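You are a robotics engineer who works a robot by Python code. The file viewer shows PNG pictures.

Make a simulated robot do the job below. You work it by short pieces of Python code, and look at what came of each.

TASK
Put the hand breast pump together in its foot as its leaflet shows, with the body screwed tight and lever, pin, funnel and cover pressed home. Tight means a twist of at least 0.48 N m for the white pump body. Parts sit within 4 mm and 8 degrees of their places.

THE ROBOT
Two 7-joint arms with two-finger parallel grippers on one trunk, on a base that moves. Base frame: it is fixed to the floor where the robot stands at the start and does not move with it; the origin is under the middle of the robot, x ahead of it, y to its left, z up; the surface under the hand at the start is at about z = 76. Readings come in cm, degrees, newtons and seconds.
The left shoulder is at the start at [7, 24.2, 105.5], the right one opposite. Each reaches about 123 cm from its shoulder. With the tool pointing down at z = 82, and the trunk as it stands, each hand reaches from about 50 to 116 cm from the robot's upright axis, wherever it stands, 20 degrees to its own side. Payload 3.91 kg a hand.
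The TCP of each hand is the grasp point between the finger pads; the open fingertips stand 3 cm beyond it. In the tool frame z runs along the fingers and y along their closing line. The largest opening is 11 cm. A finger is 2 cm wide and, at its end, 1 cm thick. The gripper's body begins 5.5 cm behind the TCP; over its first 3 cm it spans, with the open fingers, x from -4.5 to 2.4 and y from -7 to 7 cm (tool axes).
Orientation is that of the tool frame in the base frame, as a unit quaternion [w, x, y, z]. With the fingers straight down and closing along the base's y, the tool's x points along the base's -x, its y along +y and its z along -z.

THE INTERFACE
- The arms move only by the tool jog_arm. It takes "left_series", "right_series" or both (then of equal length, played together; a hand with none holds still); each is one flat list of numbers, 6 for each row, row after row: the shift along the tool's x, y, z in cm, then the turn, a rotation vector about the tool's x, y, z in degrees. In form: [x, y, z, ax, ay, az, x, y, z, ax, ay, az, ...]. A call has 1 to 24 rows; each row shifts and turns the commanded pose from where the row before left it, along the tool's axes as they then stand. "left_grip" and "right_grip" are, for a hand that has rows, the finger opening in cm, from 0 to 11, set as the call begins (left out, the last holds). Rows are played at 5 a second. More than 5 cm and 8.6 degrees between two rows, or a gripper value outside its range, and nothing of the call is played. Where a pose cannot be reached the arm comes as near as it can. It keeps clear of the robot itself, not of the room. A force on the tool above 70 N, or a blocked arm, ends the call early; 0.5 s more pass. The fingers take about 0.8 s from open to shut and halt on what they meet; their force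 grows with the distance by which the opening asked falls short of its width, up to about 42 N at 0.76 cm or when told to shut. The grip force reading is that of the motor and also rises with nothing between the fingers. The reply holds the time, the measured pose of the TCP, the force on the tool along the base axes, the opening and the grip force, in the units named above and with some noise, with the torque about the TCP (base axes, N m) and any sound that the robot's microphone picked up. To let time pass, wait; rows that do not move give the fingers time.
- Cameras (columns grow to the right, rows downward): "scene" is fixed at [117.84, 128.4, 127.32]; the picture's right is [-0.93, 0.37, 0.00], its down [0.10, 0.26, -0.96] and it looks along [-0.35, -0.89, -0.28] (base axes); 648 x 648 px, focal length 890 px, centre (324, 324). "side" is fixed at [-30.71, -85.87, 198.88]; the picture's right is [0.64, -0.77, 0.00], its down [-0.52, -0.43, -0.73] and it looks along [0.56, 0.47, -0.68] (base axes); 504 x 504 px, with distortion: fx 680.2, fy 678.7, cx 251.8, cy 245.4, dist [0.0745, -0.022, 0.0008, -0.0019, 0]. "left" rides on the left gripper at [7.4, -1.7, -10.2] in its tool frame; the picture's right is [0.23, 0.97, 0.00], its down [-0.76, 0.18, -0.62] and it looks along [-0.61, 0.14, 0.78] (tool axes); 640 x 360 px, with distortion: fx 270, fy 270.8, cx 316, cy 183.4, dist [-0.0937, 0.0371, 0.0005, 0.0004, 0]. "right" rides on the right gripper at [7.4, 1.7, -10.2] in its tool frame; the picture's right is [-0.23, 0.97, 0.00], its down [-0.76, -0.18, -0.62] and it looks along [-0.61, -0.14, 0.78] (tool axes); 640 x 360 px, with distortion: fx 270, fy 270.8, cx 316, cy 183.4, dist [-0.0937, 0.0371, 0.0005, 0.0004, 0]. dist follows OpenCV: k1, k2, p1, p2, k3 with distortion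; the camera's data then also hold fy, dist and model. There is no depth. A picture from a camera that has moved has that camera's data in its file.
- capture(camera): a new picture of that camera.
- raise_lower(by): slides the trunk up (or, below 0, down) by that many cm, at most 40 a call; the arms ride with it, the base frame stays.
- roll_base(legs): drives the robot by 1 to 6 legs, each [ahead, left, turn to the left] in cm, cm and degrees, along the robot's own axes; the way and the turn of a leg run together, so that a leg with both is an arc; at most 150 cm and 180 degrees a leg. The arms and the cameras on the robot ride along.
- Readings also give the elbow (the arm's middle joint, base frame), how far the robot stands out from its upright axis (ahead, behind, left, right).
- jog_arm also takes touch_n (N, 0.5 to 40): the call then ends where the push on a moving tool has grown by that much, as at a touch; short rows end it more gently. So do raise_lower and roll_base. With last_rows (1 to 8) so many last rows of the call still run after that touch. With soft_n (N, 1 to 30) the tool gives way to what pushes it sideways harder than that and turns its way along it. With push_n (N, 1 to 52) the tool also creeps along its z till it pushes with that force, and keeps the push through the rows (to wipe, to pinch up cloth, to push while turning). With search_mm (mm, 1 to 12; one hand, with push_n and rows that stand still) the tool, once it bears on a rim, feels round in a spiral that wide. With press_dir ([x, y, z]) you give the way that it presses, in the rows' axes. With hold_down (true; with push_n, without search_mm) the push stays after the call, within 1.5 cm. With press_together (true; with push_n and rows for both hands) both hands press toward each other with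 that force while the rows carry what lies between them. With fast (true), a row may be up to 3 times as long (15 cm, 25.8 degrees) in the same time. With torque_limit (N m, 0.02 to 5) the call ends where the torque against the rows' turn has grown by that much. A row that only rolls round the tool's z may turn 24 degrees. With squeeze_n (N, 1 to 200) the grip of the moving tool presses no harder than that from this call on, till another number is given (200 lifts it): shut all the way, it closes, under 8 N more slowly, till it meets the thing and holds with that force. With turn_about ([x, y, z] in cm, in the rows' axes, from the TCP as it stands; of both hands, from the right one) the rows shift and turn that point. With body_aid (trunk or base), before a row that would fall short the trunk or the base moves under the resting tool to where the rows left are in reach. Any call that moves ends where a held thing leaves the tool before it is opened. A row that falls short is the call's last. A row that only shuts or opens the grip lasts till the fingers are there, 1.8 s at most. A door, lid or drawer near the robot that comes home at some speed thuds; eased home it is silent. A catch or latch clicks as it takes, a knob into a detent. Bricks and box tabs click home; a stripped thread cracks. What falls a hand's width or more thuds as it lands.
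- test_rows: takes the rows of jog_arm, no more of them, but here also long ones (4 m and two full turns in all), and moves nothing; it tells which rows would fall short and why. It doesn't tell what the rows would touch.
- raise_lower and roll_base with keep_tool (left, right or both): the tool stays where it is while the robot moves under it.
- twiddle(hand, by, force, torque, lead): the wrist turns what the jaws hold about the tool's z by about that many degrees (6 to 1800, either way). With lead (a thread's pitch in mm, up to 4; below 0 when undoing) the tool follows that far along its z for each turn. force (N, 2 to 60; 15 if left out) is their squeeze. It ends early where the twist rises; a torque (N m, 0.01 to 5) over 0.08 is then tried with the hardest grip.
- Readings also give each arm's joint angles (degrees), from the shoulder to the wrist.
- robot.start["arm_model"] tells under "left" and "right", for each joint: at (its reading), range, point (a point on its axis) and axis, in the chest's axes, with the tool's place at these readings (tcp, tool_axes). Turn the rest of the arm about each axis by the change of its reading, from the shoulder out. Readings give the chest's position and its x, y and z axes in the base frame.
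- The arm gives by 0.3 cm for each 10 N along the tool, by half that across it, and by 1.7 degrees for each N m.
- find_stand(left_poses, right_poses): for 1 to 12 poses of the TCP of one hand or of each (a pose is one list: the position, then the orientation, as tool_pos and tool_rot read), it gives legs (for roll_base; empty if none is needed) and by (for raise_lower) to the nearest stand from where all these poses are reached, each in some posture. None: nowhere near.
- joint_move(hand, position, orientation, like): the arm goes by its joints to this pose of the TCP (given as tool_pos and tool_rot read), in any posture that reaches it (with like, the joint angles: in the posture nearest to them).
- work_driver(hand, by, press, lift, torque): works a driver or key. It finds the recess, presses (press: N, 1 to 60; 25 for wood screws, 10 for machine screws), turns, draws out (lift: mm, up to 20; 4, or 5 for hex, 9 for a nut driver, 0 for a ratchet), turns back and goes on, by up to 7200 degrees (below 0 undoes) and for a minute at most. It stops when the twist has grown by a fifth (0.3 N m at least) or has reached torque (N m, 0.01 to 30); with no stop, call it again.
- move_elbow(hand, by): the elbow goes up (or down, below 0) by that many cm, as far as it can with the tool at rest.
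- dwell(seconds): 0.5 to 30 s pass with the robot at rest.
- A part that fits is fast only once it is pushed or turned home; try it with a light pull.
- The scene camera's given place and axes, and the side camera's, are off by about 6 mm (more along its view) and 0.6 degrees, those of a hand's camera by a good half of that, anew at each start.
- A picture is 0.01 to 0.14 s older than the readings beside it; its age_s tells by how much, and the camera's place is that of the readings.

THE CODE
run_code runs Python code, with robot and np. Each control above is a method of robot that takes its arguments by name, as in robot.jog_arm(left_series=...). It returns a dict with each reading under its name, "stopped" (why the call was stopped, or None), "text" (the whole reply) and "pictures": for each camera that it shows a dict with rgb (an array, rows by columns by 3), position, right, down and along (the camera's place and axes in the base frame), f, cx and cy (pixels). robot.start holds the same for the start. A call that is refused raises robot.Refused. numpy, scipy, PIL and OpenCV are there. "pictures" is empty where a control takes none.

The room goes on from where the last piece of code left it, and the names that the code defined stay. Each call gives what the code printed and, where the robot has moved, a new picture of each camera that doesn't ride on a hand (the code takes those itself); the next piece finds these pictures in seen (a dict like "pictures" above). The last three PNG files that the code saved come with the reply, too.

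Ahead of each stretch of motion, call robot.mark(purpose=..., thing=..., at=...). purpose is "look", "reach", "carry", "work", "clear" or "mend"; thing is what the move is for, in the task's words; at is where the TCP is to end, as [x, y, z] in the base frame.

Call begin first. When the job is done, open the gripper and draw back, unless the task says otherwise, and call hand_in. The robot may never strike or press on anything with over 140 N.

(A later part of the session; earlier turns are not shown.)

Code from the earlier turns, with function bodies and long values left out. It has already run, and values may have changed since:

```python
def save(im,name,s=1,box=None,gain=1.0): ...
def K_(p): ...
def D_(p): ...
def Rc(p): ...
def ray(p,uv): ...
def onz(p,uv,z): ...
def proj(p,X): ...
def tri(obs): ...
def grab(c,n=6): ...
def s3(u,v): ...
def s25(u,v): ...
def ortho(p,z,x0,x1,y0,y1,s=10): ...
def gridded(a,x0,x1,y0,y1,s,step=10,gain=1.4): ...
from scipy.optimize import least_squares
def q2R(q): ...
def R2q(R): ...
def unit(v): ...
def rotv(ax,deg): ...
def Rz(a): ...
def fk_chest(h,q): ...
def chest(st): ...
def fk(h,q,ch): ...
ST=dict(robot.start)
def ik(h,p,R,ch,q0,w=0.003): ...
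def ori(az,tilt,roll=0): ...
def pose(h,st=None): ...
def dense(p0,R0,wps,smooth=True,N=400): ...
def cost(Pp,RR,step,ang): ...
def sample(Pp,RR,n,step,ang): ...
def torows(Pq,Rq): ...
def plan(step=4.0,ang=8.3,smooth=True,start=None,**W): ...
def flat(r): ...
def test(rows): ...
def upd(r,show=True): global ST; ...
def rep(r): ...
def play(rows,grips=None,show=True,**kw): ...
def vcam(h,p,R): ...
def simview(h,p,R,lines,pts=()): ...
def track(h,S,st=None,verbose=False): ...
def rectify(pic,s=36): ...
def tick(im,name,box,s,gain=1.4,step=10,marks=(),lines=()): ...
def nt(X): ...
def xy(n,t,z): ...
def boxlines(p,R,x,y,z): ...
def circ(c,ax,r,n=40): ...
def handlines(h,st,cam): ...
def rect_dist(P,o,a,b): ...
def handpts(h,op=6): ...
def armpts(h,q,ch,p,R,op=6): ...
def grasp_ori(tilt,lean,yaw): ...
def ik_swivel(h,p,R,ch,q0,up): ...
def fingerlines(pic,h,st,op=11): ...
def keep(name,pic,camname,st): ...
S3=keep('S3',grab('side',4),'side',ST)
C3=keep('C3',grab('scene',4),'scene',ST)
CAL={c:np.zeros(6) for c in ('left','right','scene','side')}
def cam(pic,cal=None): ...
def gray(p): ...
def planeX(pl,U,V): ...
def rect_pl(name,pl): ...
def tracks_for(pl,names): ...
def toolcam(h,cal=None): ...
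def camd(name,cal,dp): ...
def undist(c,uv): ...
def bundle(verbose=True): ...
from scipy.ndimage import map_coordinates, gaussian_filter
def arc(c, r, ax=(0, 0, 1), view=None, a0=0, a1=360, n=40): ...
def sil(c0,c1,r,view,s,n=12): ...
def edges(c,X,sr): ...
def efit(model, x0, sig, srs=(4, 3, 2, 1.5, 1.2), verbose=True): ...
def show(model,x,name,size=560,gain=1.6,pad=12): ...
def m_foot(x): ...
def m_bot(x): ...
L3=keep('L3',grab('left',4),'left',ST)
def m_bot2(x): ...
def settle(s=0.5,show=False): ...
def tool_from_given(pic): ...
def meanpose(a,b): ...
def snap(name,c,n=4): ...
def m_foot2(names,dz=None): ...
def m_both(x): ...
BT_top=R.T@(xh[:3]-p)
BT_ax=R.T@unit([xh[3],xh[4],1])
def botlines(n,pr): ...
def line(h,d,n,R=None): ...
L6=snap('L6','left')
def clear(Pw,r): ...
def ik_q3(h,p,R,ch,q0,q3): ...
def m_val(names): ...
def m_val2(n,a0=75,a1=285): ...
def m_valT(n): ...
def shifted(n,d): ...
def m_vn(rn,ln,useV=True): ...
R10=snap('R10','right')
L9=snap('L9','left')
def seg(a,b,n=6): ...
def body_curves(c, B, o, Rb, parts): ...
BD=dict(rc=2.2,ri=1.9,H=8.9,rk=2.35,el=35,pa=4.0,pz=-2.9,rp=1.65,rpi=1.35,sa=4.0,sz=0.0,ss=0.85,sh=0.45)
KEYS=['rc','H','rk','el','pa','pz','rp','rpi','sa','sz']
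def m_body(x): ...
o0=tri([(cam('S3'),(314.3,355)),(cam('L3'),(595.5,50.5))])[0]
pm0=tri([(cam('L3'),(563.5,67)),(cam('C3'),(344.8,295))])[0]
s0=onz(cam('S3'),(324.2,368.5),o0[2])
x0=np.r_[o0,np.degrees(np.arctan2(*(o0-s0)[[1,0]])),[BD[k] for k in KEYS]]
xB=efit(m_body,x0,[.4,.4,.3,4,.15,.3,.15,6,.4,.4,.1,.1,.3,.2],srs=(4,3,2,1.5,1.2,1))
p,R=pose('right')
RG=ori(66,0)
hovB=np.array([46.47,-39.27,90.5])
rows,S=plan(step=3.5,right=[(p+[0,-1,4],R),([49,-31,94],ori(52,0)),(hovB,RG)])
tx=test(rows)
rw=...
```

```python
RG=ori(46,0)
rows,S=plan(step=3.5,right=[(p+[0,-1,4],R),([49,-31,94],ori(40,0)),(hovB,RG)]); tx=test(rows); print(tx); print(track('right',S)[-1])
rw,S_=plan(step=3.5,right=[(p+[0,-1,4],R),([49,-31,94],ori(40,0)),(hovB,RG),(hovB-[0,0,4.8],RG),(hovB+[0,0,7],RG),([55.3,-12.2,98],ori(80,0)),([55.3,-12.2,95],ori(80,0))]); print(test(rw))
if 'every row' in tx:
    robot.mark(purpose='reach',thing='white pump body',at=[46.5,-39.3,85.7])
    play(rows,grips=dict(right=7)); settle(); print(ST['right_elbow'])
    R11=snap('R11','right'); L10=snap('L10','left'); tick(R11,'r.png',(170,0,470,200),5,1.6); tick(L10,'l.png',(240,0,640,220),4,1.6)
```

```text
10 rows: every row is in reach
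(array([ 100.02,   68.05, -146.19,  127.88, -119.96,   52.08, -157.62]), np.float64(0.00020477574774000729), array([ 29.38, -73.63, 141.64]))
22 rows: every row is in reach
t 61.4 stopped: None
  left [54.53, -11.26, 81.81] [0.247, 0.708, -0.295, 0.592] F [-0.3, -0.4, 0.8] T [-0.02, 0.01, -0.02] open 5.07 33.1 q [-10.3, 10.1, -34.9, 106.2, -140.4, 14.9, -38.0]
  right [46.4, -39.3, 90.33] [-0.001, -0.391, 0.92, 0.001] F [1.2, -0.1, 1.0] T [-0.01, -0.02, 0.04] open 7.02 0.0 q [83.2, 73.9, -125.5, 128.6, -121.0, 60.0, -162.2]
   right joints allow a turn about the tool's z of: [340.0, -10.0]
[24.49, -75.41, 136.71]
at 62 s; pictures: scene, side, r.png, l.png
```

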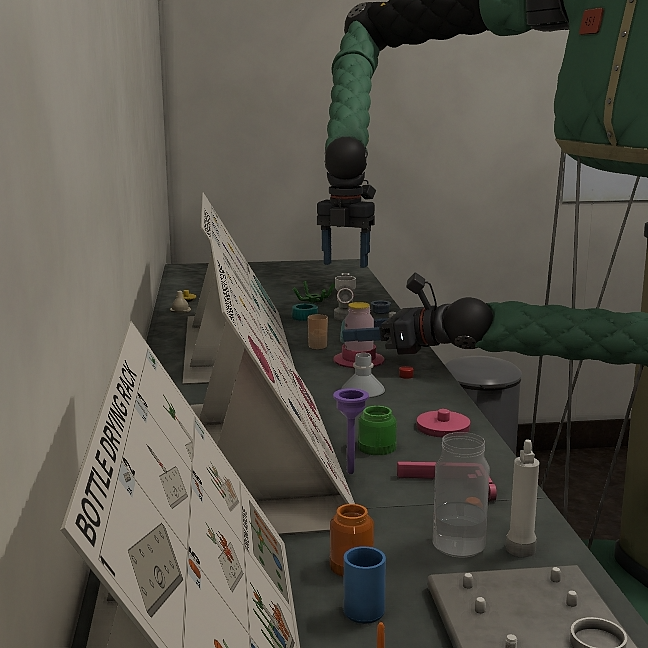

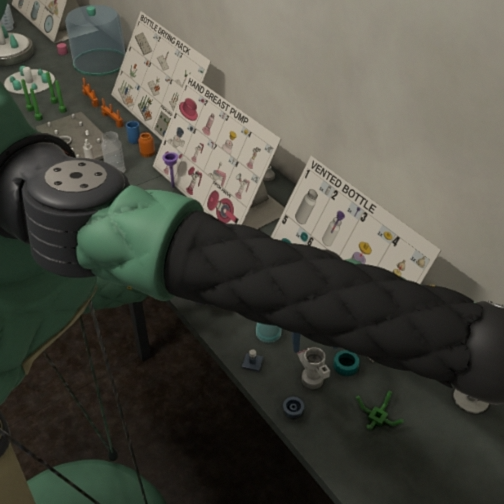

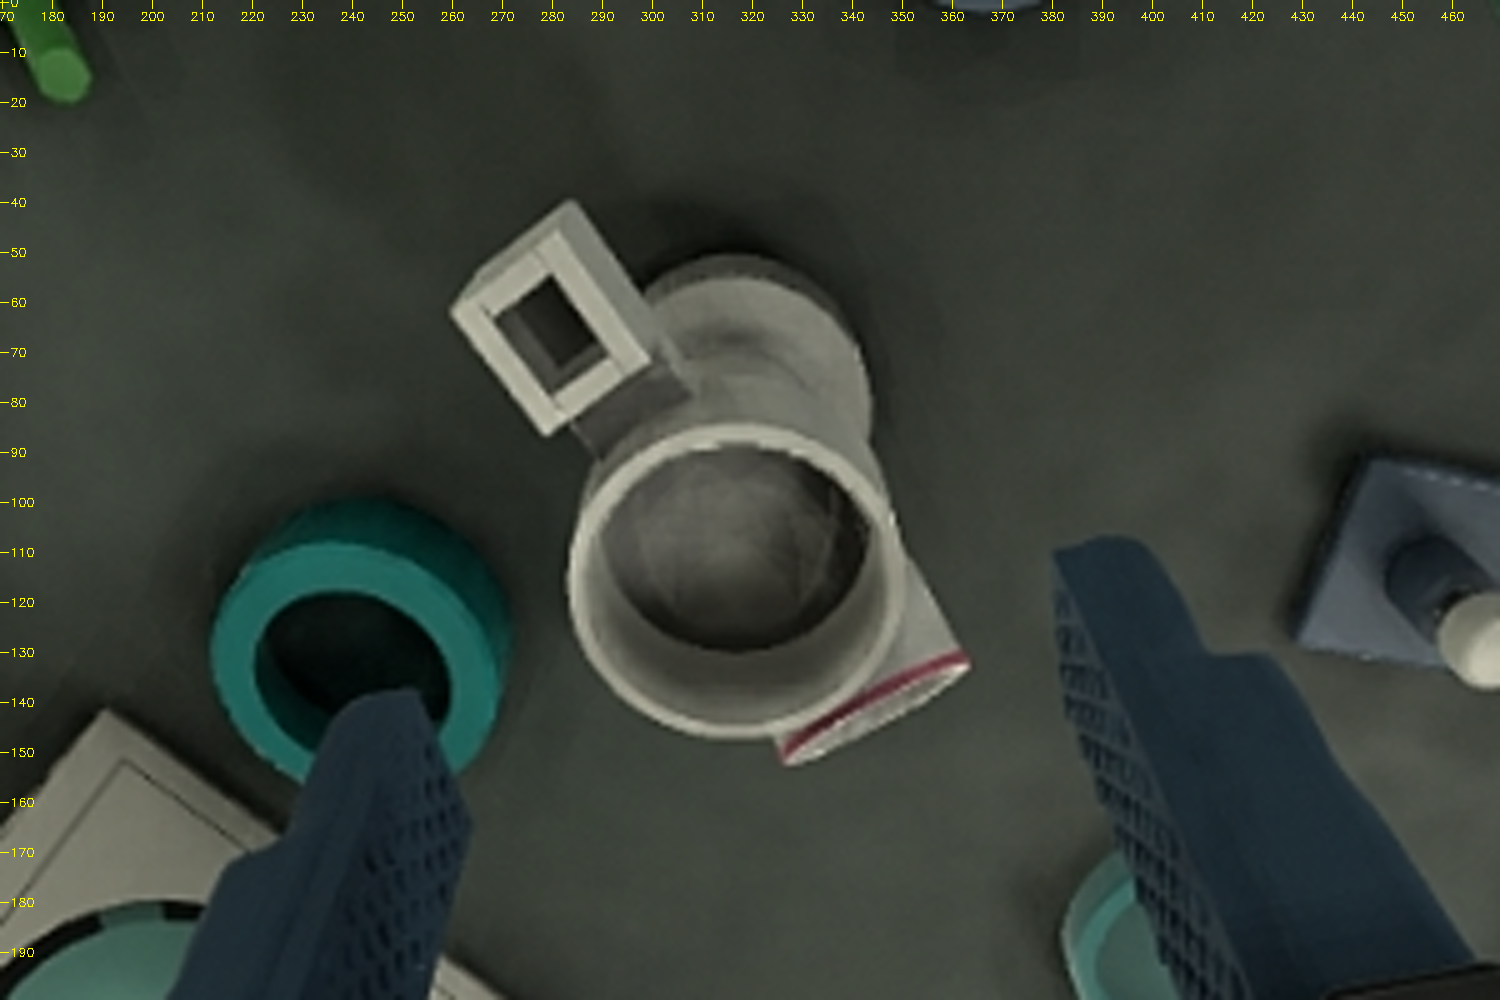

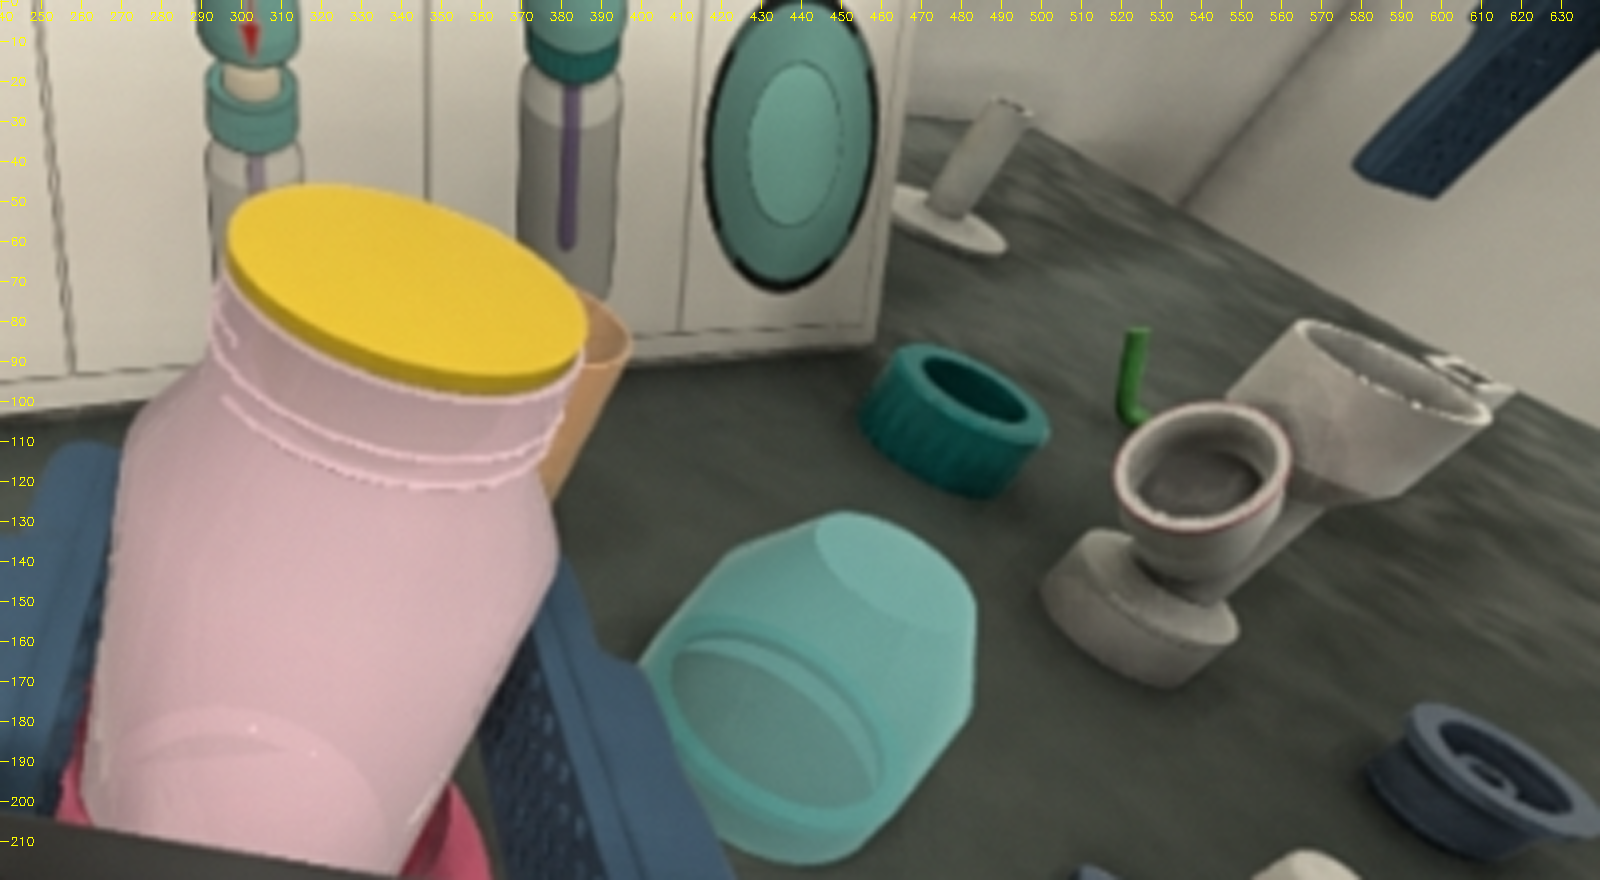

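```python
def rectc(sc,ex,ey,l,w):
    cs=[sc+a*l*ex+b*w*ey for a,b in((1,1),(1,-1),(-1,-1),(-1,1))]
    return [seg(cs[i]*.85+cs[(i+1)%4]*.15,cs[i]*.15+cs[(i+1)%4]*.85,8) for i in range(4)]
_bc=body_curves
def body_curves(c,B,o,Rb,parts):
    ez=Rb[:,2]; ex=Rb[:,0]; ey=Rb[:,1]; sc=o-ex*B['sa']+ez*B['sz']; out=_bc(c,B,o,Rb,[k for k in parts if k not in('sock','hole')]); v=c['position']
    pa=ex*np.cos(np.radians(B['el']))+ez*np.sin(np.radians(B['el'])); pm=o+ex*B['pa']+ez*B['pz']
    if 'sock' in parts: out+=[(c,X) for X in rectc(sc,ex,ey,B['sl'],B['sw'])]
    if 'hole' in parts: out+=[(c,X) for X in rectc(sc,ex,ey,B['hl'],B['hw'])]
    if 'cupnear' in parts: out+=[(c,arc(o,B['rc'],ez,v,-60,60))]
    if 'cupfar2' in parts: out+=[(c,arc(o,B['rc'],ez,v,190,280))]
    if 'portfar' in parts: out+=[(c,arc(pm,B['rp'],pa,v,110,250))]
    if 'portsil' in parts: out+=[(c,sil(pm-.4*pa,pm-1.8*pa,B['rp'],v,s,6)) for s in (-1,1)]
    return out
BD.update(sl=1.0,sw=.75,hl=.65,hw=.42,rc=2.22,H=8.58,rk=2.37,el=38,pa=3.85,pz=-2.85,rp=1.7,rpi=1.42,ri=1.95,sa=4.2,sz=.4)
KEYS=['rc','ri','H','rk','el','pa','pz','rp','rpi','sa','sz','sl','sw','hl','hw']
def m_body(x):
    B=dict(BD); B.update(zip(KEYS,x[4:])); o=x[:3]; Rb=Rz(x[3]); out=[]
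    for n,parts,d in [('R11',['cupfar2','cupin','cupnear','colbot','sock','hole','portfar'],0),('L10',['cupfar','cupin','cupsil','colsil','colbot','port','portin'],1),('L5',['cupfar','cupin','cupsil','colsil','colbot','port','portin','sock'],1),('S0',['cupfar','colbot','sock'],0)]:
        out+=body_curves(shifted(n,x[-3:]*d),B,o,Rb,parts)
    return out
c=cam('R11'); o0=onz(c,(316.5,115),84.5); s0=onz(c,(279.5,66),84.9); print(o0,s0,np.linalg.norm((o0-s0)[:2]),np.degrees(np.arctan2(*(o0-s0)[[1,0]])))
for uv in [(259.3,62),(280.7,45.3),(299.7,71.3),(279,87),(268.3,63),(280.3,54),(291,70.3),(279.7,78.7)]: print(Rz(67).T@(onz(c,uv,84.9)-o0))
x0=np.r_[o0,np.degrees(np.arctan2(*(o0-s0)[[1,0]])),[BD[k] for k in KEYS],0,0,0]; x0[4+KEYS.index('sa')]=np.linalg.norm((o0-s0)[:2])
xB=efit(m_body,x0,[.3,.3,.3,3,.1,.1,.2,.1,5,.3,.3,.08,.08,.2,.2,.1,.1,.1,.1,.15,.15,.15],srs=(2,1.5,1.2,1,1)); show(m_body,xB,'a.png',600,1.6); print(dict(zip(KEYS,np.round(xB[4:],2).tolist())))
```

```text
[ 46.17 -39.36  84.5 ] [ 44.63 -42.87  84.9 ] 3.8248933297135603 66.35912771911299
[-4.65 -0.76  0.4 ]
[-4.65  0.78  0.4 ]
[-2.93  0.81  0.4 ]
[-2.89 -0.74  0.4 ]
[-4.32 -0.38  0.4 ]
[-4.31  0.48  0.4 ]
[-3.26  0.44  0.4 ]
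[-3.25 -0.4   0.4 ]
fit [46.33, -39.39, 84.71, 65.06, 2.27, 2.03, 8.79, 2.34, 43.22, 3.55, -3.07, 1.7, 1.7, 3.87, 0.02, 0.96, 0.8, 0.61, 0.44, -0.09, 0.59, 0.34] med px 0.25
{'rc': 2.27, 'ri': 2.03, 'H': 8.79, 'rk': 2.34, 'el': 43.22, 'pa': 3.55, 'pz': -3.07, 'rp': 1.7, 'rpi': 1.7, 'sa': 3.87, 'sz': 0.02, 'sl': 0.96, 'sw': 0.8, 'hl': 0.61, 'hw': 0.44}
at 62 s; pictures: a.png
```

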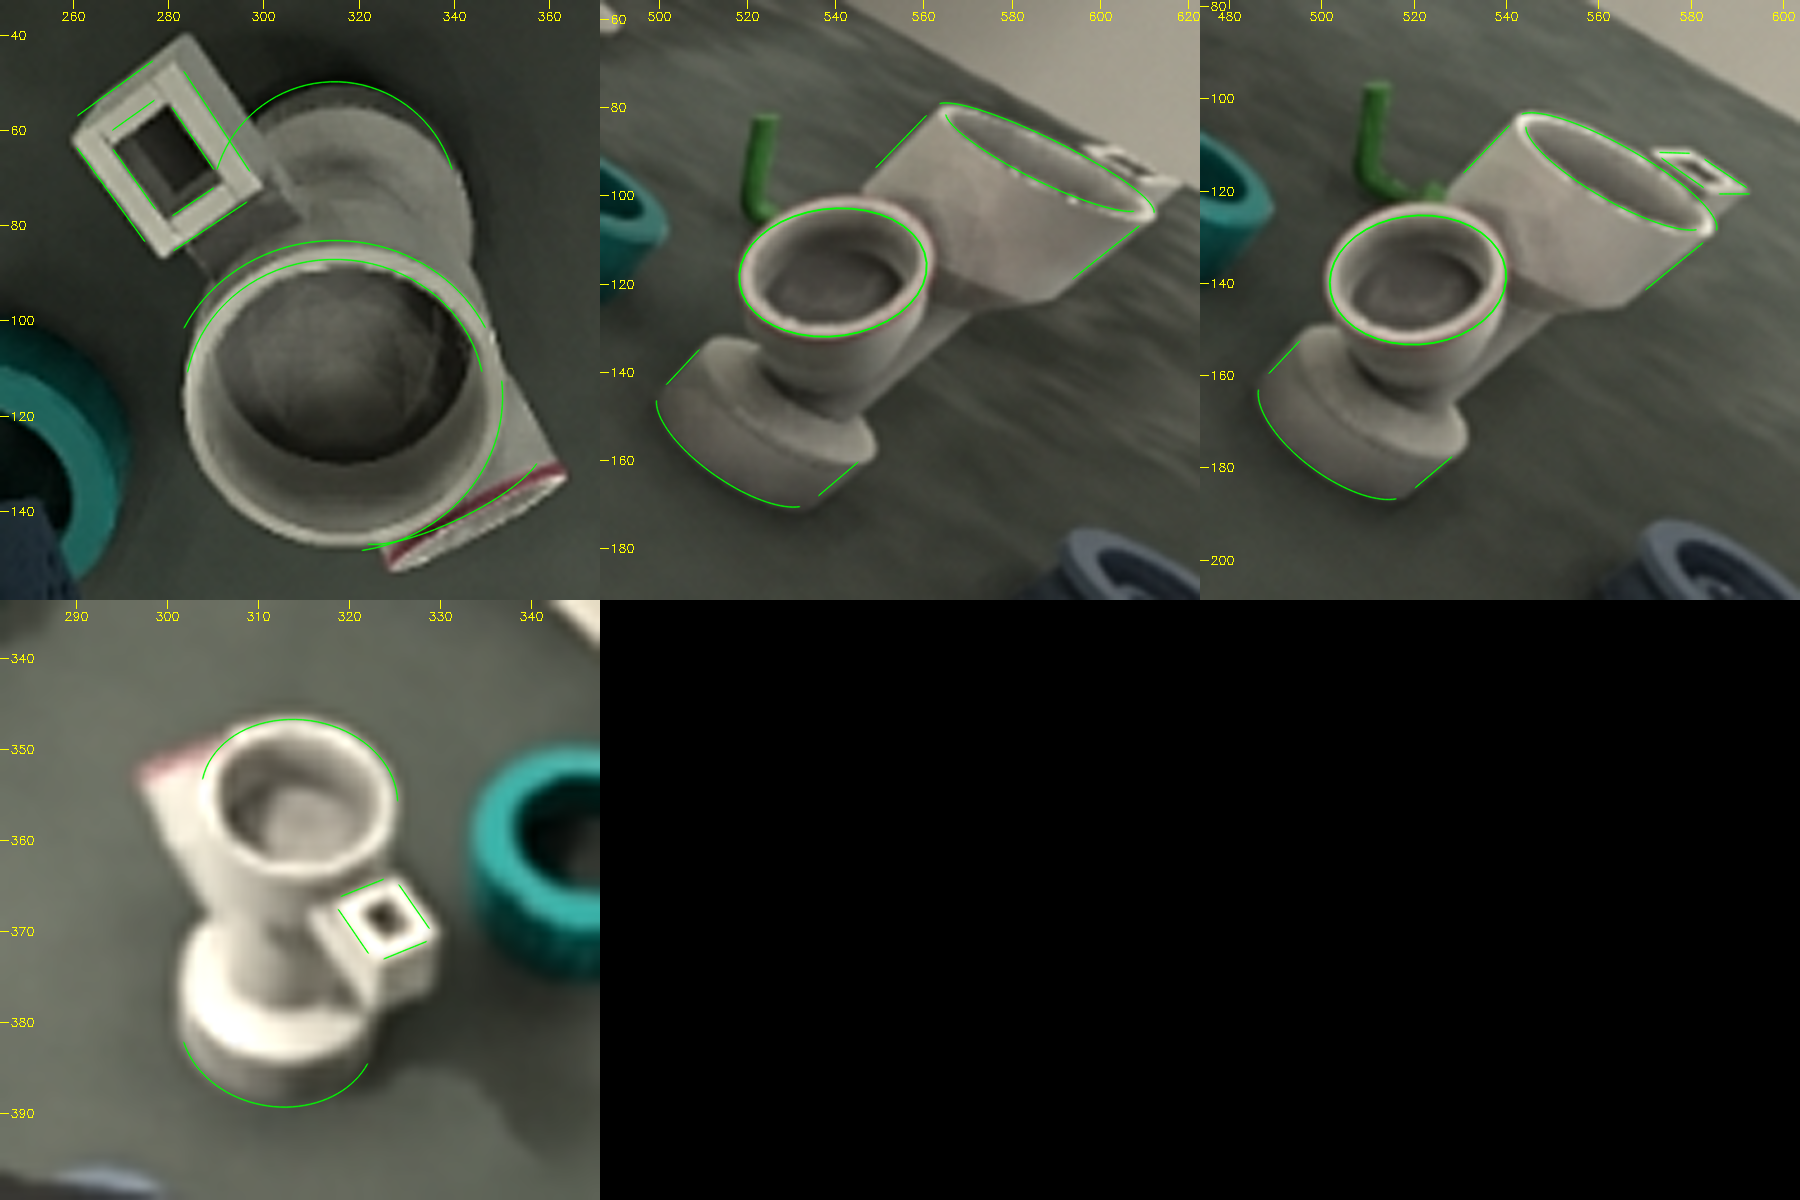

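```python
def edges(c,X,sr,pol=0,ctr=None,chan=None):
    uv=proj(c,X); t=np.gradient(uv,axis=0); t/=np.linalg.norm(t,axis=1)[:,None]+1e-9; nr=np.c_[-t[:,1],t[:,0]]
    if pol: nr*=np.sign(((uv-proj(c,ctr)[0])*nr).sum(1))[:,None]
    s=np.arange(-sr-.5,sr+.51,.25); Pn=uv[:,None]+s[None,:,None]*nr[:,None]; im=np.asarray(c['rgb'],float)
    V=np.stack([map_coordinates(im[...,k],[Pn[...,1],Pn[...,0]],order=1,mode='nearest') for k in range(3)],-1)
    V=gaussian_filter(V,(0,1.5,0)); D=V[:,4:]-V[:,:-4]
    G=np.maximum(-pol*(D@(np.array(chan) if chan is not None else np.ones(3)/3**.5)),0) if pol else np.linalg.norm(D,axis=2)
    ss=s[2:-2]; Gw=G*np.exp(-(ss/(1.5*sr))**2/2); j=Gw.argmax(1); ok=(j>0)&(j<len(ss)-1); j=np.clip(j,1,len(ss)-2); i=np.arange(len(uv))
    den=G[i,j-1]-2*G[i,j]+G[i,j+1]; off=np.clip(np.where(den<-1e-6,(G[i,j-1]-G[i,j+1])/2/np.minimum(den,-1e-6),0),-1,1)
    H,W=im.shape[:2]; ok&=(G[i,j]>3)&(uv[:,0]>2)&(uv[:,1]>2)&(uv[:,0]<W-3)&(uv[:,1]<H-3)
    return uv+(ss[j]+off*.25)[:,None]*nr,nr,ok
def efit(model,x0,sig,srs=(4,3,2,1.5,1.2),verbose=True,pts=None):
    x0=np.array(x0,float); sig=np.array(sig,float); x=x0.copy()
    for sr in srs:
        E=[edges(m[0],m[1],sr,*m[2:]) for m in model(x)]
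        def f(y): return np.concatenate([(((proj(m[0],m[1])-e[0])*e[1]).sum(1)*e[2])/0.5 for m,e in zip(model(y),E)]+[(y-x0)/sig/3]*9)
        s=least_squares(f,x,loss='cauchy',f_scale=1.0,x_scale=sig,max_nfev=20); x=s.x
    if verbose:
        r=np.abs(s.fun[:-9*len(x)]); print('fit',np.round(x,2).tolist(),'med px',round(float(np.median(r[r>0]))*.5,2))
    return x
_show=show
def show(model,x,name,size=560,gain=1.6,pad=12): _show(lambda y:[m[:2] for m in model(y)],x,name,size,gain,pad)
def body_curves(c,B,o,Rb,parts):
    v=c['position']; ez=Rb[:,2]; ex=Rb[:,0]; ey=Rb[:,1]; out=[]; sc=o-ex*B['sa']+ez*B['sz']; ob=o-B['H']*ez
    pa=ex*np.cos(np.radians(B['el']))+ez*np.sin(np.radians(B['el'])); pm=o+ex*B['pa']+ez*B['pz']
    for k in parts:
        a=None
        if isinstance(k,tuple): k,*a=k
        if k=='cup': out+=[(arc(o,B['rc'],ez,v,*(a or (95,265))),1,o)]
        if k=='cupin': out+=[(arc(o,B['ri'],ez,v,*(a or (-75,75))),-1,o)]
        if k=='cupsil': out+=[(sil(o-.25*ez,o-1.6*ez,B['rc'],v,s,6),1,o-ez) for s in(a or (-1,1))]
        if k=='colsil': out+=[(sil(ob+.25*ez,ob+1.5*ez,B['rk'],v,s,6),1,ob+ez) for s in(a or (-1,1))]
        if k=='colbot': out+=[(arc(ob,B['rk'],ez,v,*(a or (-70,70))),1,ob)]
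        if k=='port': out+=[(arc(pm,B['rp'],pa,v,*(a or (0,360))),1,pm)]
        if k=='portin': out+=[(arc(pm,B['rpi'],pa,v,*(a or (0,360))),-1,pm)]
        if k=='portsil': out+=[(sil(pm-.5*pa,pm-1.8*pa,B['rp']-.05,v,s,6),1,pm-pa) for s in (a or (-1,1))]
        if k=='sock': out+=[(X,1,sc) for i,X in enumerate(rectc(sc,ex,ey,B['sl'],B['sw'])) if not a or i in a]
        if k=='hole': out+=[(X,-1,sc) for i,X in enumerate(rectc(sc,ex,ey,B['hl'],B['hw'])) if not a or i in a]
    return [(c,)+m for m in out]
BD.update(sl=.88,sw=.78,hl=.53,hw=.42,rc=2.22,H=8.58,rk=2.35,el=40,pa=3.7,pz=-2.85,rp=1.7,rpi=1.42,ri=1.97,sa=3.82,sz=.3)
def m_body(x):
    B=dict(BD); B.update(zip(KEYS,x[4:])); o=x[:3]; Rb=Rz(x[3]); out=[]
    for n,parts,d in [('R11',[('cup',-70,70),('cup',190,280),'cupin',('colbot',-60,30),'sock','hole',('port',110,250)],np.zeros(3)),('L10',['cup','cupin','cupsil','colsil','colbot','port','portin'],x[-3:]),('L5',['cup','cupin','cupsil','colsil','colbot','port','portin','sock'],x[-6:-3]),('S0',['cup','colbot','sock'],x[-9:-6])]:
        out+=body_curves(shifted(n,d),B,o,Rb,parts)
    return out
x0=np.r_[o0,66.4,[BD[k] for k in KEYS],np.zeros(9)]
xB=efit(m_body,x0,[.3,.3,.3,3,.1,.1,.2,.1,5,.3,.3,.08,.08,.2,.2,.1,.1,.1,.1]+[.15]*9,srs=(4,3,2,1.5,1.2,1,1)); show(m_body,xB,'a.png',600,1.6); print(dict(zip(KEYS,np.round(xB[4:],2).tolist())))
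```

```text
fit [46.36, -39.24, 84.47, 65.21, 2.22, 1.96, 8.6, 2.37, 29.2, 3.69, -2.86, 1.67, 1.41, 3.94, 0.26, 0.87, 0.79, 0.54, 0.44, -0.06, -0.01, -0.13, -0.15, 0.11, -0.06, -0.05, 0.1, -0.01] med px 0.19
{'rc': 2.22, 'ri': 1.96, 'H': 8.6, 'rk': 2.37, 'el': 29.2, 'pa': 3.69, 'pz': -2.86, 'rp': 1.67, 'rpi': 1.41, 'sa': 3.94, 'sz': 0.26, 'sl': 0.87, 'sw': 0.79, 'hl': 0.54, 'hw': 0.44}
at 62 s; pictures: a.png
```

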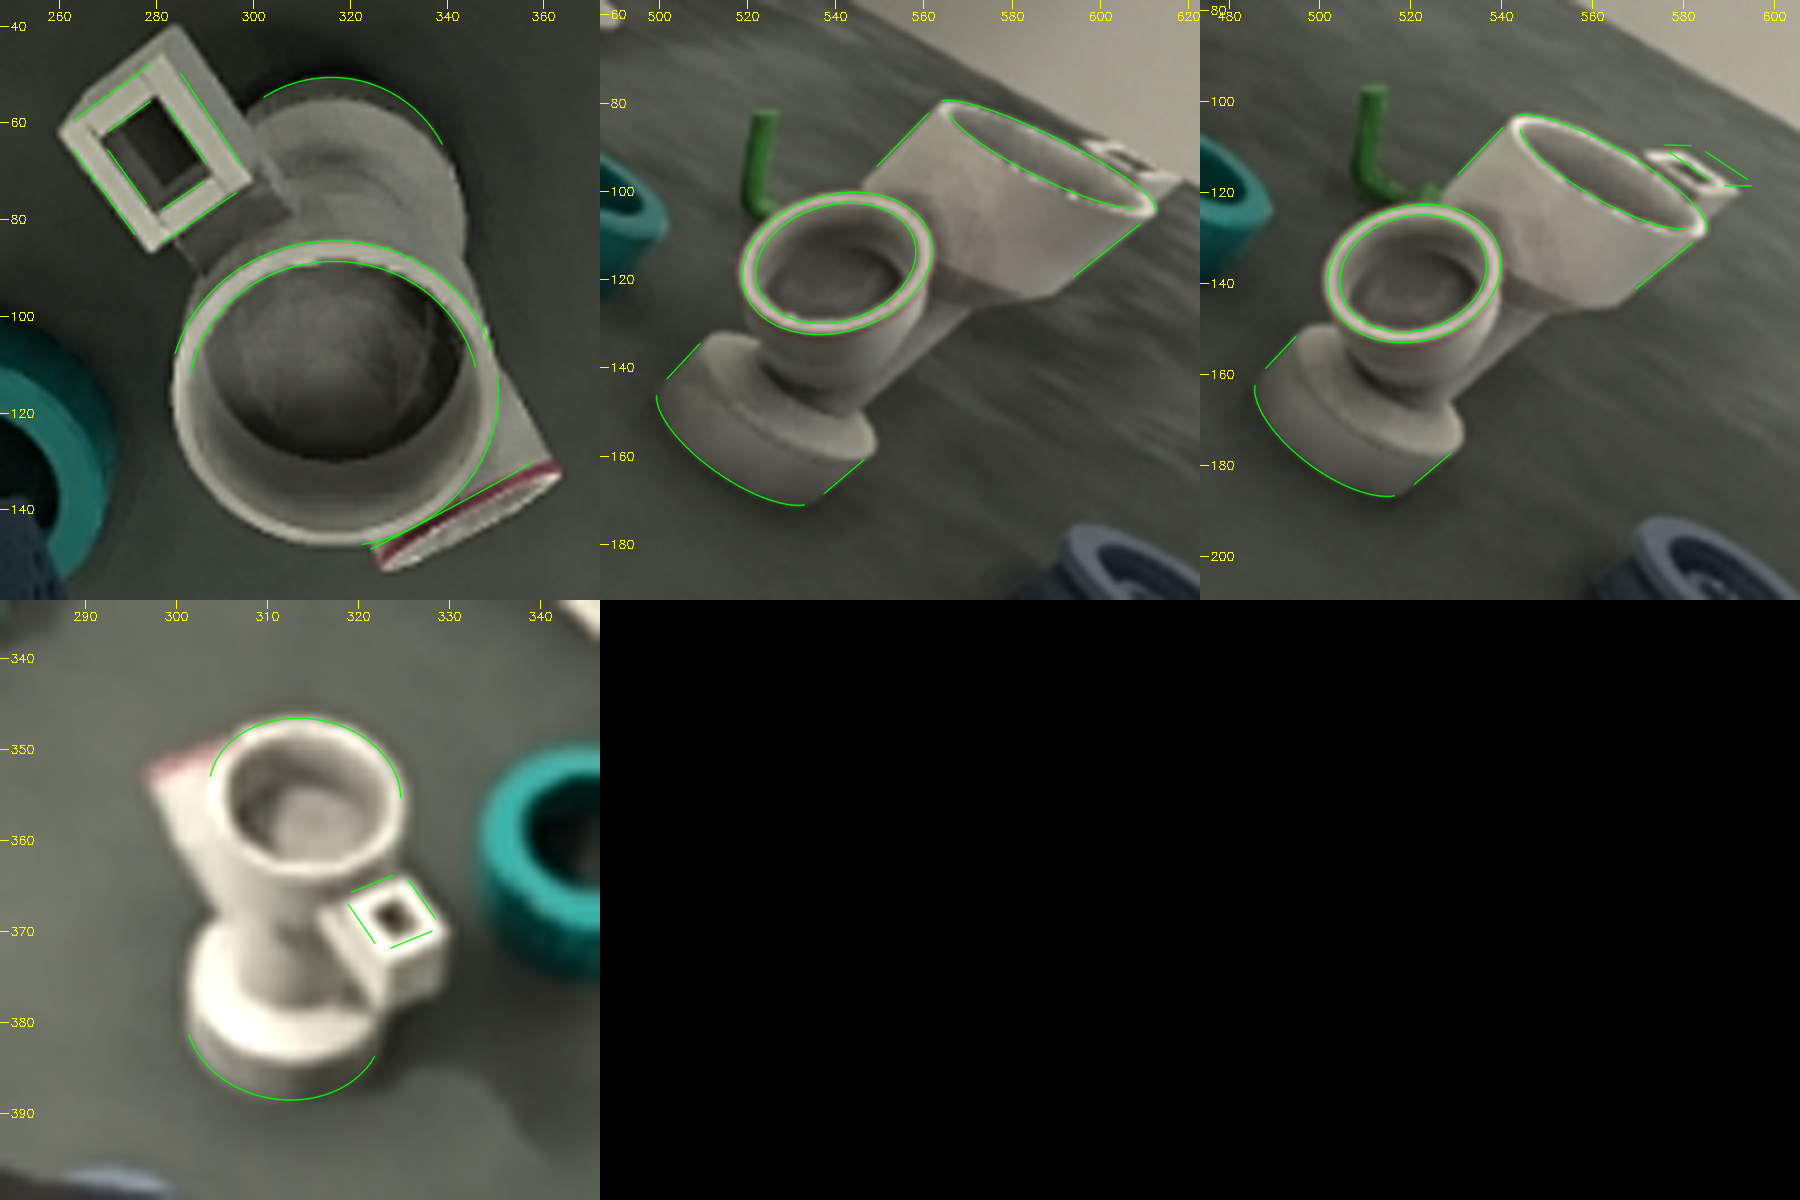

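```python
BD.update(zip(KEYS,xB[4:19]))
p,R=pose('right'); d=np.array(xB[:3])+[0,0,1.1]-R11['tool'][0]; print(d)
rows,S=plan(step=1.7,right=[(p+d,RG)])
robot.mark(purpose='reach',thing='white pump body',at=[float(v) for v in p+d])
play(rows); R12=snap('R12','right')
def m_inhand(n,parts):
    def m(x): return body_curves(cam(n),BD,x[:3],rotv([1,0,0],x[4]+1e-9)@rotv([0,1,0],x[5]+1e-9)@Rz(x[3]),parts)
    return m
parts=[('cup',-70,70),('cup',120,240),'cupin',('colbot',-60,30),'sock','hole']
x12=efit(m_inhand('R12',parts),np.r_[xB[:4],0,0],[.3,.3,.3,2,.2,.2]); p,R=R12['tool']; ct=R.T@(x12[:3]-p); print(ct); show(m_inhand('R12',parts),x12,'a.png',700)
if abs(ct[0])<0.2 and abs(ct[1])<0.3:
    r=upd(robot.jog_arm(right_series=[0]*6,right_grip=0,squeeze_n=200))
    R13=snap('R13','right'); x13=efit(m_inhand('R13',parts),x12,[.3,.3,.3,2,1,1]); p,R=R13['tool']; print(R.T@(x13[:3]-p)); show(m_inhand('R13',parts),x13,'b.png',700)
```

```text
[ 0.1  -0.   -4.74]
t 62.9 stopped: None
  left [54.36, -11.39, 81.83] [0.246, 0.708, -0.295, 0.592] F [0.5, 1.2, 0.0] T [0.02, -0.03, 0.01] open 5.07 33.9 q [-10.4, 10.0, -34.8, 106.3, -140.5, 14.9, -38.1]
  right [46.46, -39.22, 85.51] [0.0, -0.391, 0.921, -0.001] F [1.0, 0.2, -0.1] T [-0.01, -0.03, -0.01] open 7.02 0.1 q [78.7, 71.0, -125.9, 124.9, -124.8, 56.2, -159.8]
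   right joints allow a turn about the tool's z of: [340.0, -10.0]
fit [46.41, -39.19, 84.46, 65.46, -0.05, -0.04] med px 0.23
[0.   0.02 1.04]
t 64.1 stopped: None
  left [54.35, -11.4, 81.83] [0.247, 0.708, -0.296, 0.592] F [0.5, -1.2, -0.1] T [-0.02, -0.01, 0.01] open 5.07 32.8 q [-10.4, 10.0, -34.8, 106.2, -140.5, 14.9, -38.1]
  right [46.61, -39.37, 85.71] [0.001, -0.392, 0.92, 0.003] F [0.0, 0.3, 1.8] T [0.1, 0.04, -0.01] open 4.2 42.2 q [78.8, 71.1, -125.8, 124.8, -124.3, 55.9, -160.4]
   right joints allow a turn about the tool's z of: [340.0, -10.0]
fit [46.56, -39.36, 84.48, 65.52, 0.33, 0.03] med px 0.2
[ 0.06 -0.03  1.14]
at 64 s; pictures: scene, side, a.png, b.png
```

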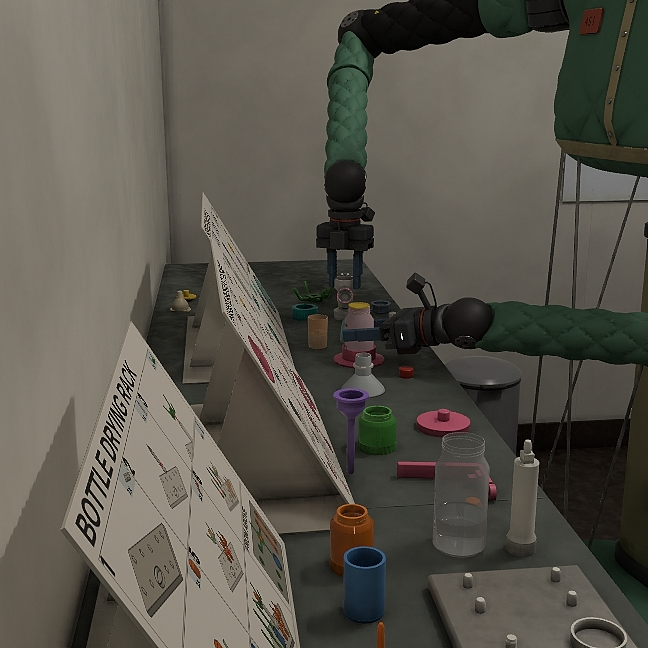

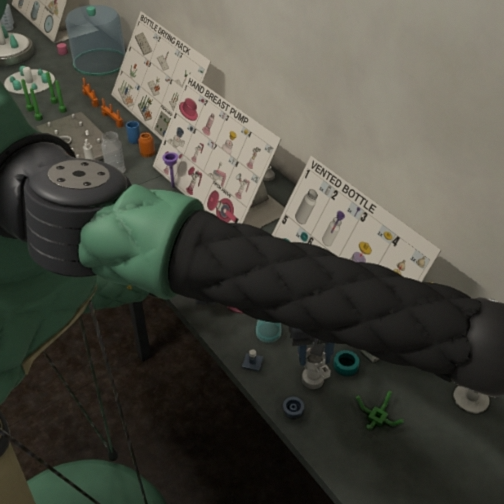

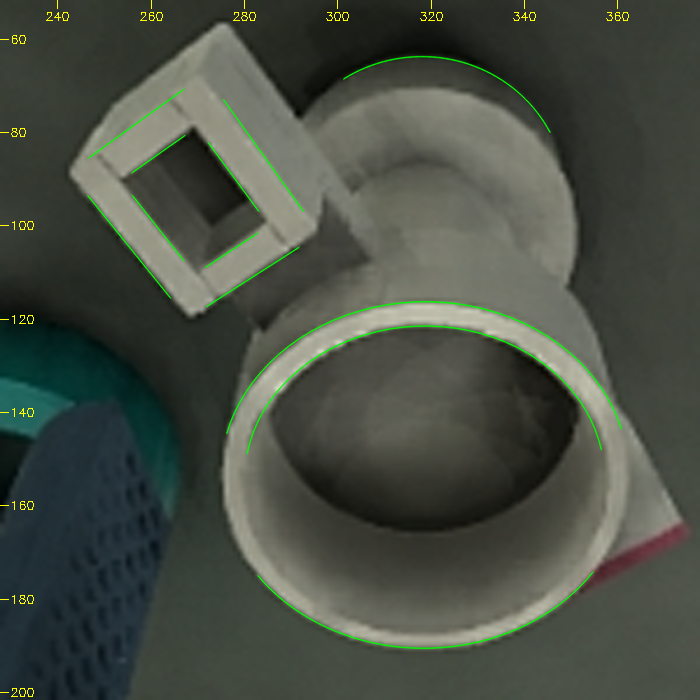

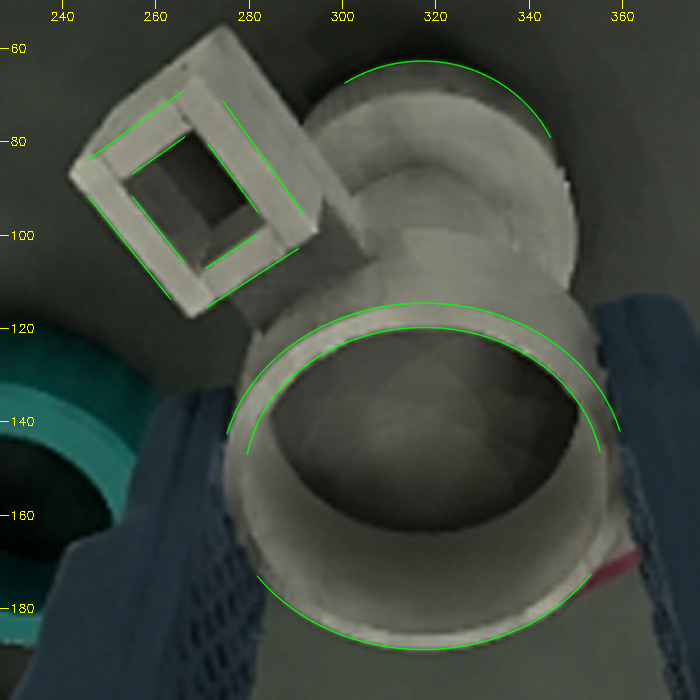

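```python
p,R=R13['tool']; BO=R.T@(x13[:3]-p); BR_=R.T@(rotv([1,0,0],x13[4])@rotv([0,1,0],x13[5])@Rz(x13[3])); print(BO,BR_)
p,R=L10['tool']; NECK=p+R@BT_top; NAX=R@BT_ax; print(NECK,NAX)
RS=ori(85,0); tgt=NECK+[0,0,0.25+0.8+8.6]-RS@BO; p,R=pose('right')
rows,S=plan(step=3.3,right=[(p+[0.3,1,7],R),([51,-25,97.5],ori(65,0)),(tgt+[-.3,-1.5,1.2],RS),(tgt,RS)]); tx=test(rows); print(tx)
if 'every row' in tx:
    robot.mark(purpose='carry',thing='white pump body onto the bottle',at=[float(v) for v in tgt])
    play(rows); settle(); print(tgt,pose('right')[0])
    R14=snap('R14','right');L11=snap('L11','left');C11=snap('C11','scene');S9=snap('S9','side')
    tick(R14,'r.png',(220,20,420,200),5,1.6); tick(L11,'l.png',(240,0,440,160),5,1.5)
    save(np.hstack([tick(S9,None,(205,205,275,305),8,1.4),tick(C11,None,(325,235,395,335),8,1.7)]),'a.png')
```

```text
[ 0.06 -0.03  1.14] [[-0.94  0.33 -0.  ]
 [ 0.33  0.94 -0.  ]
 [-0.   -0.   -1.  ]]
[ 55.25 -12.24  86.  ] [ 0. -0.  1.]
11 rows: every row is in reach
t 66.9 stopped: None
  left [54.34, -11.44, 81.81] [0.244, 0.708, -0.294, 0.593] F [1.9, 0.3, 5.7] T [-0.12, -0.14, 0.0] open 5.07 33.5 q [-10.6, 9.8, -34.8, 106.4, -141.0, 15.0, -38.1]
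  right [55.0, -12.24, 96.38] [-0.001, -0.674, 0.739, -0.004] F [-0.9, 0.1, -1.2] T [0.03, -0.09, -0.02] open 4.2 42.1 q [98.0, 35.0, -131.7, 125.0, -108.1, 56.6, -171.5]
   right joints allow a turn about the tool's z of: [360.0, 0.0]
[ 55.23 -12.18  96.79] [ 55.15 -12.22  96.58]
at 67 s; pictures: scene, side, r.png, l.png, a.png
```

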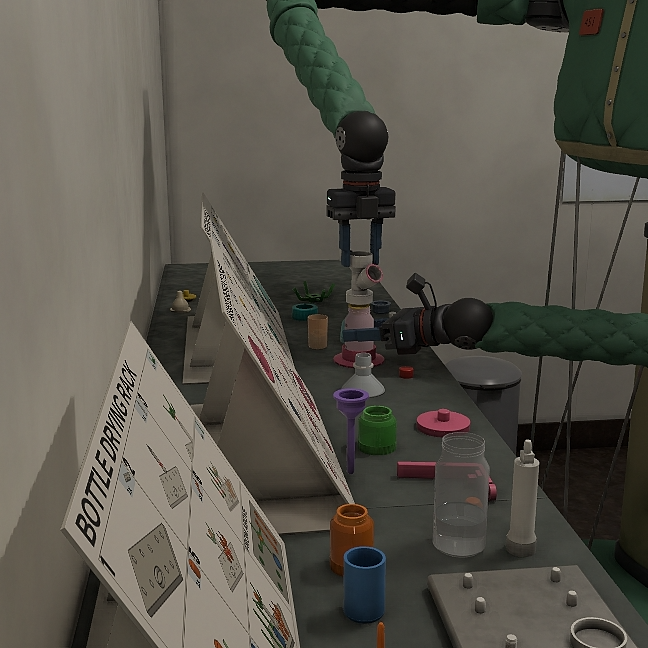

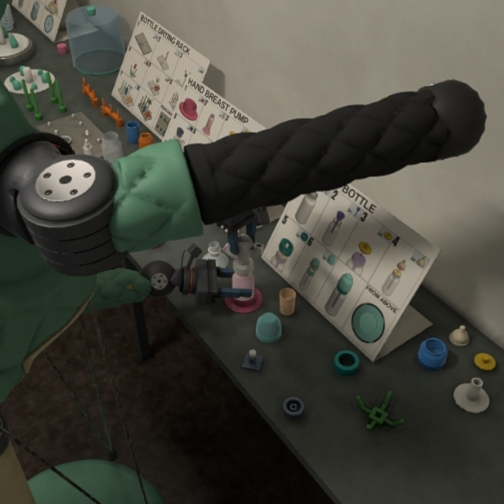

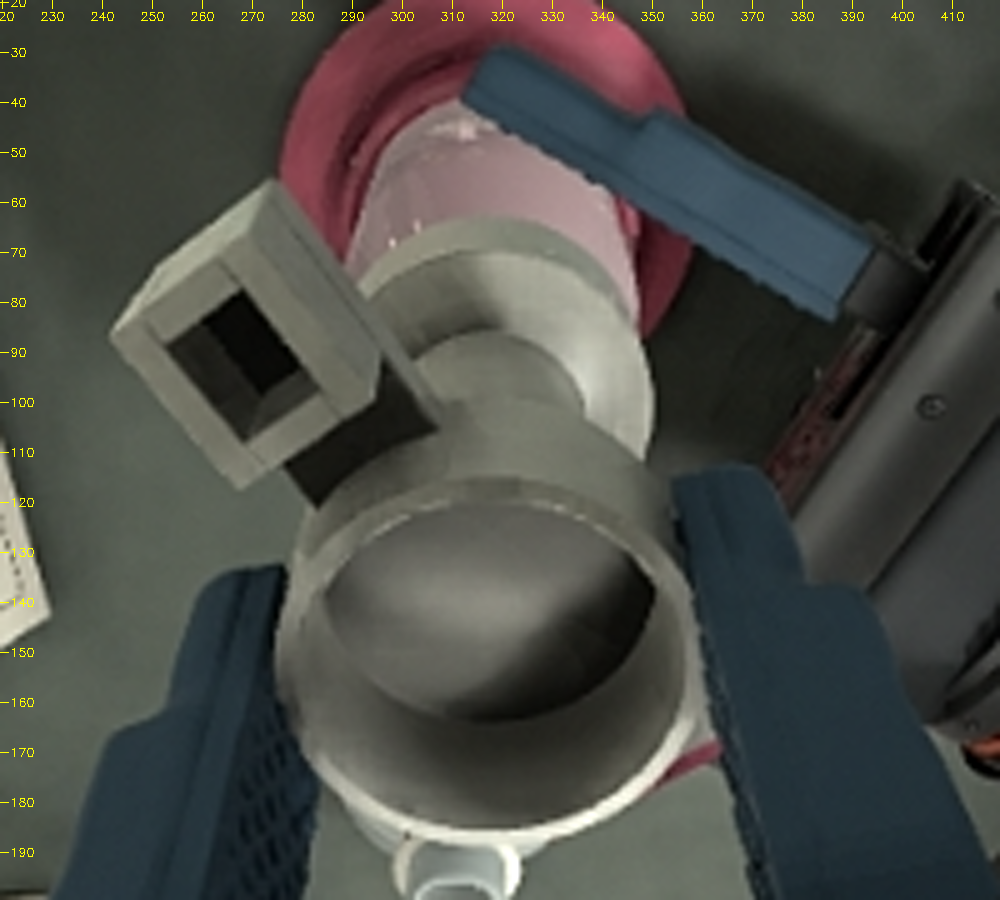

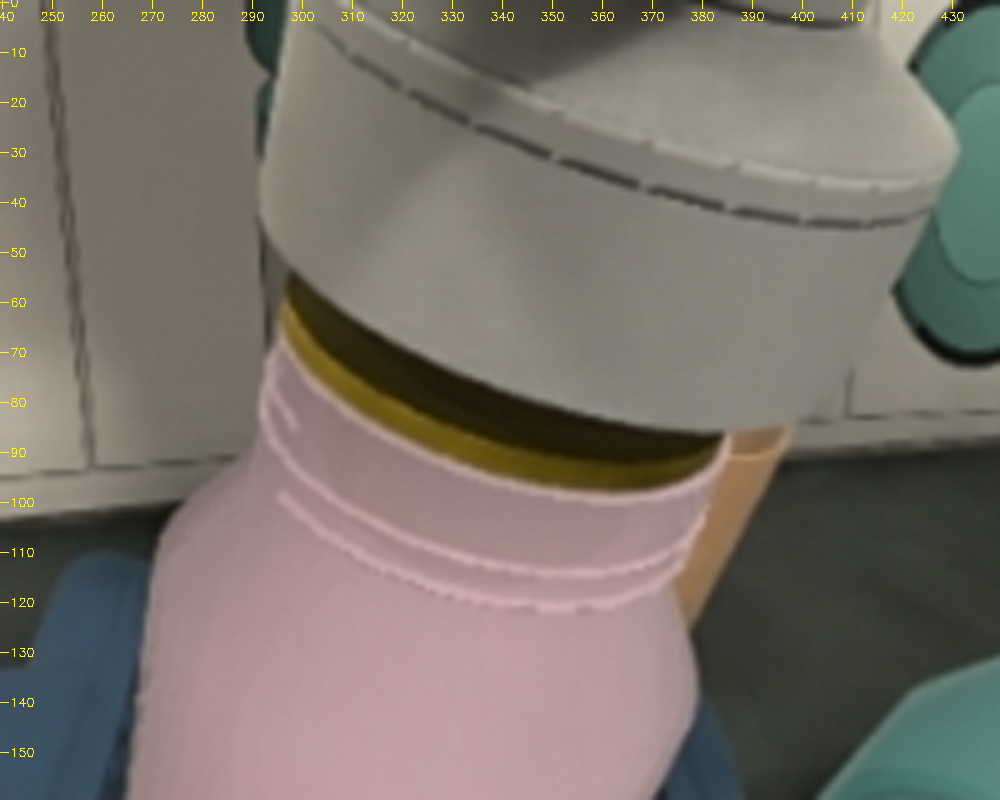

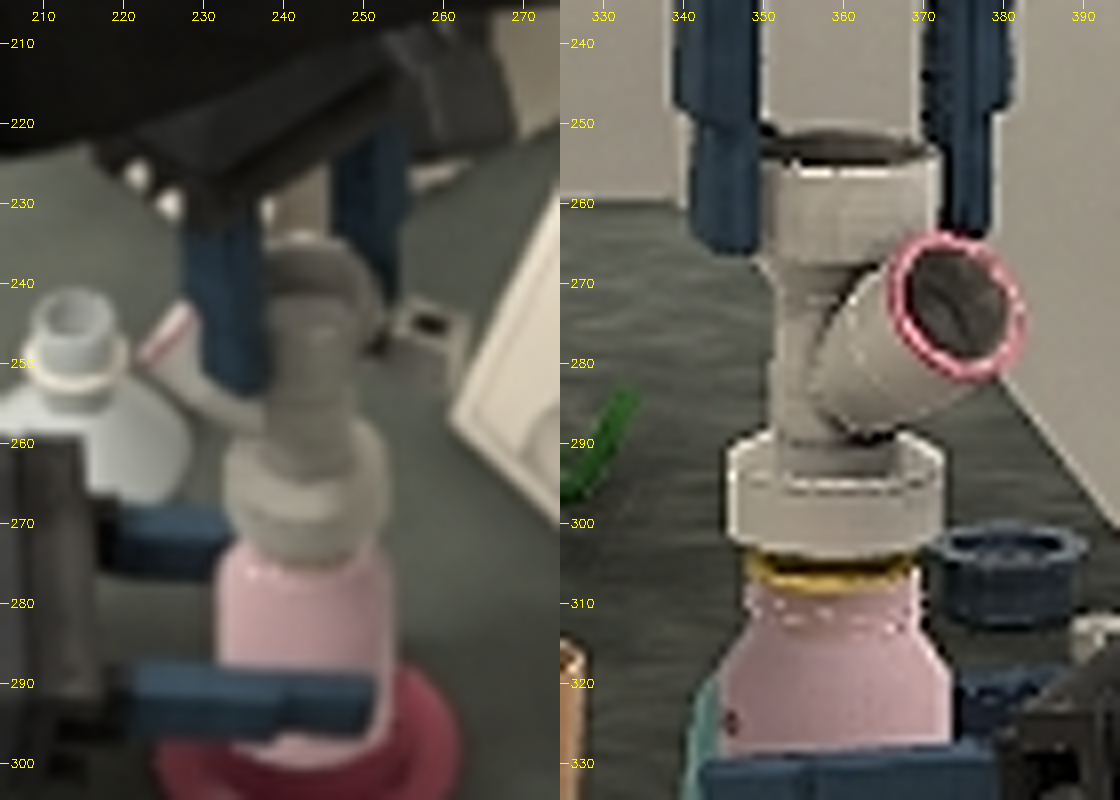

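```python
def m_col(ln,cn):
    def m(x):
        ob=x[:3]; a=unit([x[3],x[4],1]); c=cam(ln); v=c['position']; d=shifted(cn,[x[5],0,x[6]]); w=d['position']; N=NECK; o=ob+8.6*a; rk=x[7]
        out=[(c,arc(ob,rk,a,v,-75,75),1,ob+a)]+[(c,sil(ob+.2*a,ob+1.5*a,rk,v,s),0,ob) for s in(-1,1)]
        out+=[(d,sil(ob+.2*a,ob+1.6*a,rk,w,s),1,ob+a) for s in(-1,1)]+[(d,arc(ob,rk,a,w,-60,60),1,ob+a)]
        out+=[(d,sil(N-2.7*NAX,N-3.6*NAX,2.6,w,s),1,N-3*NAX) for s in(-1,1)]+[(d,arc(N,1.87,NAX,w,-60,60),0,N)]
        out+=[(d,arc(o,2.22,a,w,110,250),-1,o),(d,sil(o-3*a,o-5.5*a,x[8],w,-1),1,o-4*a)]
        return out
    return m
p,R=L11['tool']; NECK=p+R@BT_top; NAX=R@BT_ax; p,R=R14['tool']; ob0=p+R@(BO-8.6*BR_[:,2]); a0=R@BR_[:,2]; print(NECK,NAX*57.3,ob0,a0*57.3)
x=efit(m_col('L11','C11'),np.r_[ob0,a0[:2],0,0,2.37,1.3],[.3,.3,.3,.01,.01,.2,.2,.02,.1]); show(m_col('L11','C11'),x,'a.png',800); print(x[:3]-NECK,x[3:5]*57.3)
```

```text
[ 55.27 -12.2   86.  ] [ 0.13  0.04 57.3 ] [ 55.17 -12.31  86.87] [-0.13  0.35 57.3 ]
fit [55.26, -12.42, 86.83, -0.0, 0.01, -0.03, -0.22, 2.38, 1.45] med px 0.21
[-0.   -0.22  0.83] [-0.18  0.56]
at 67 s; pictures: a.png
```

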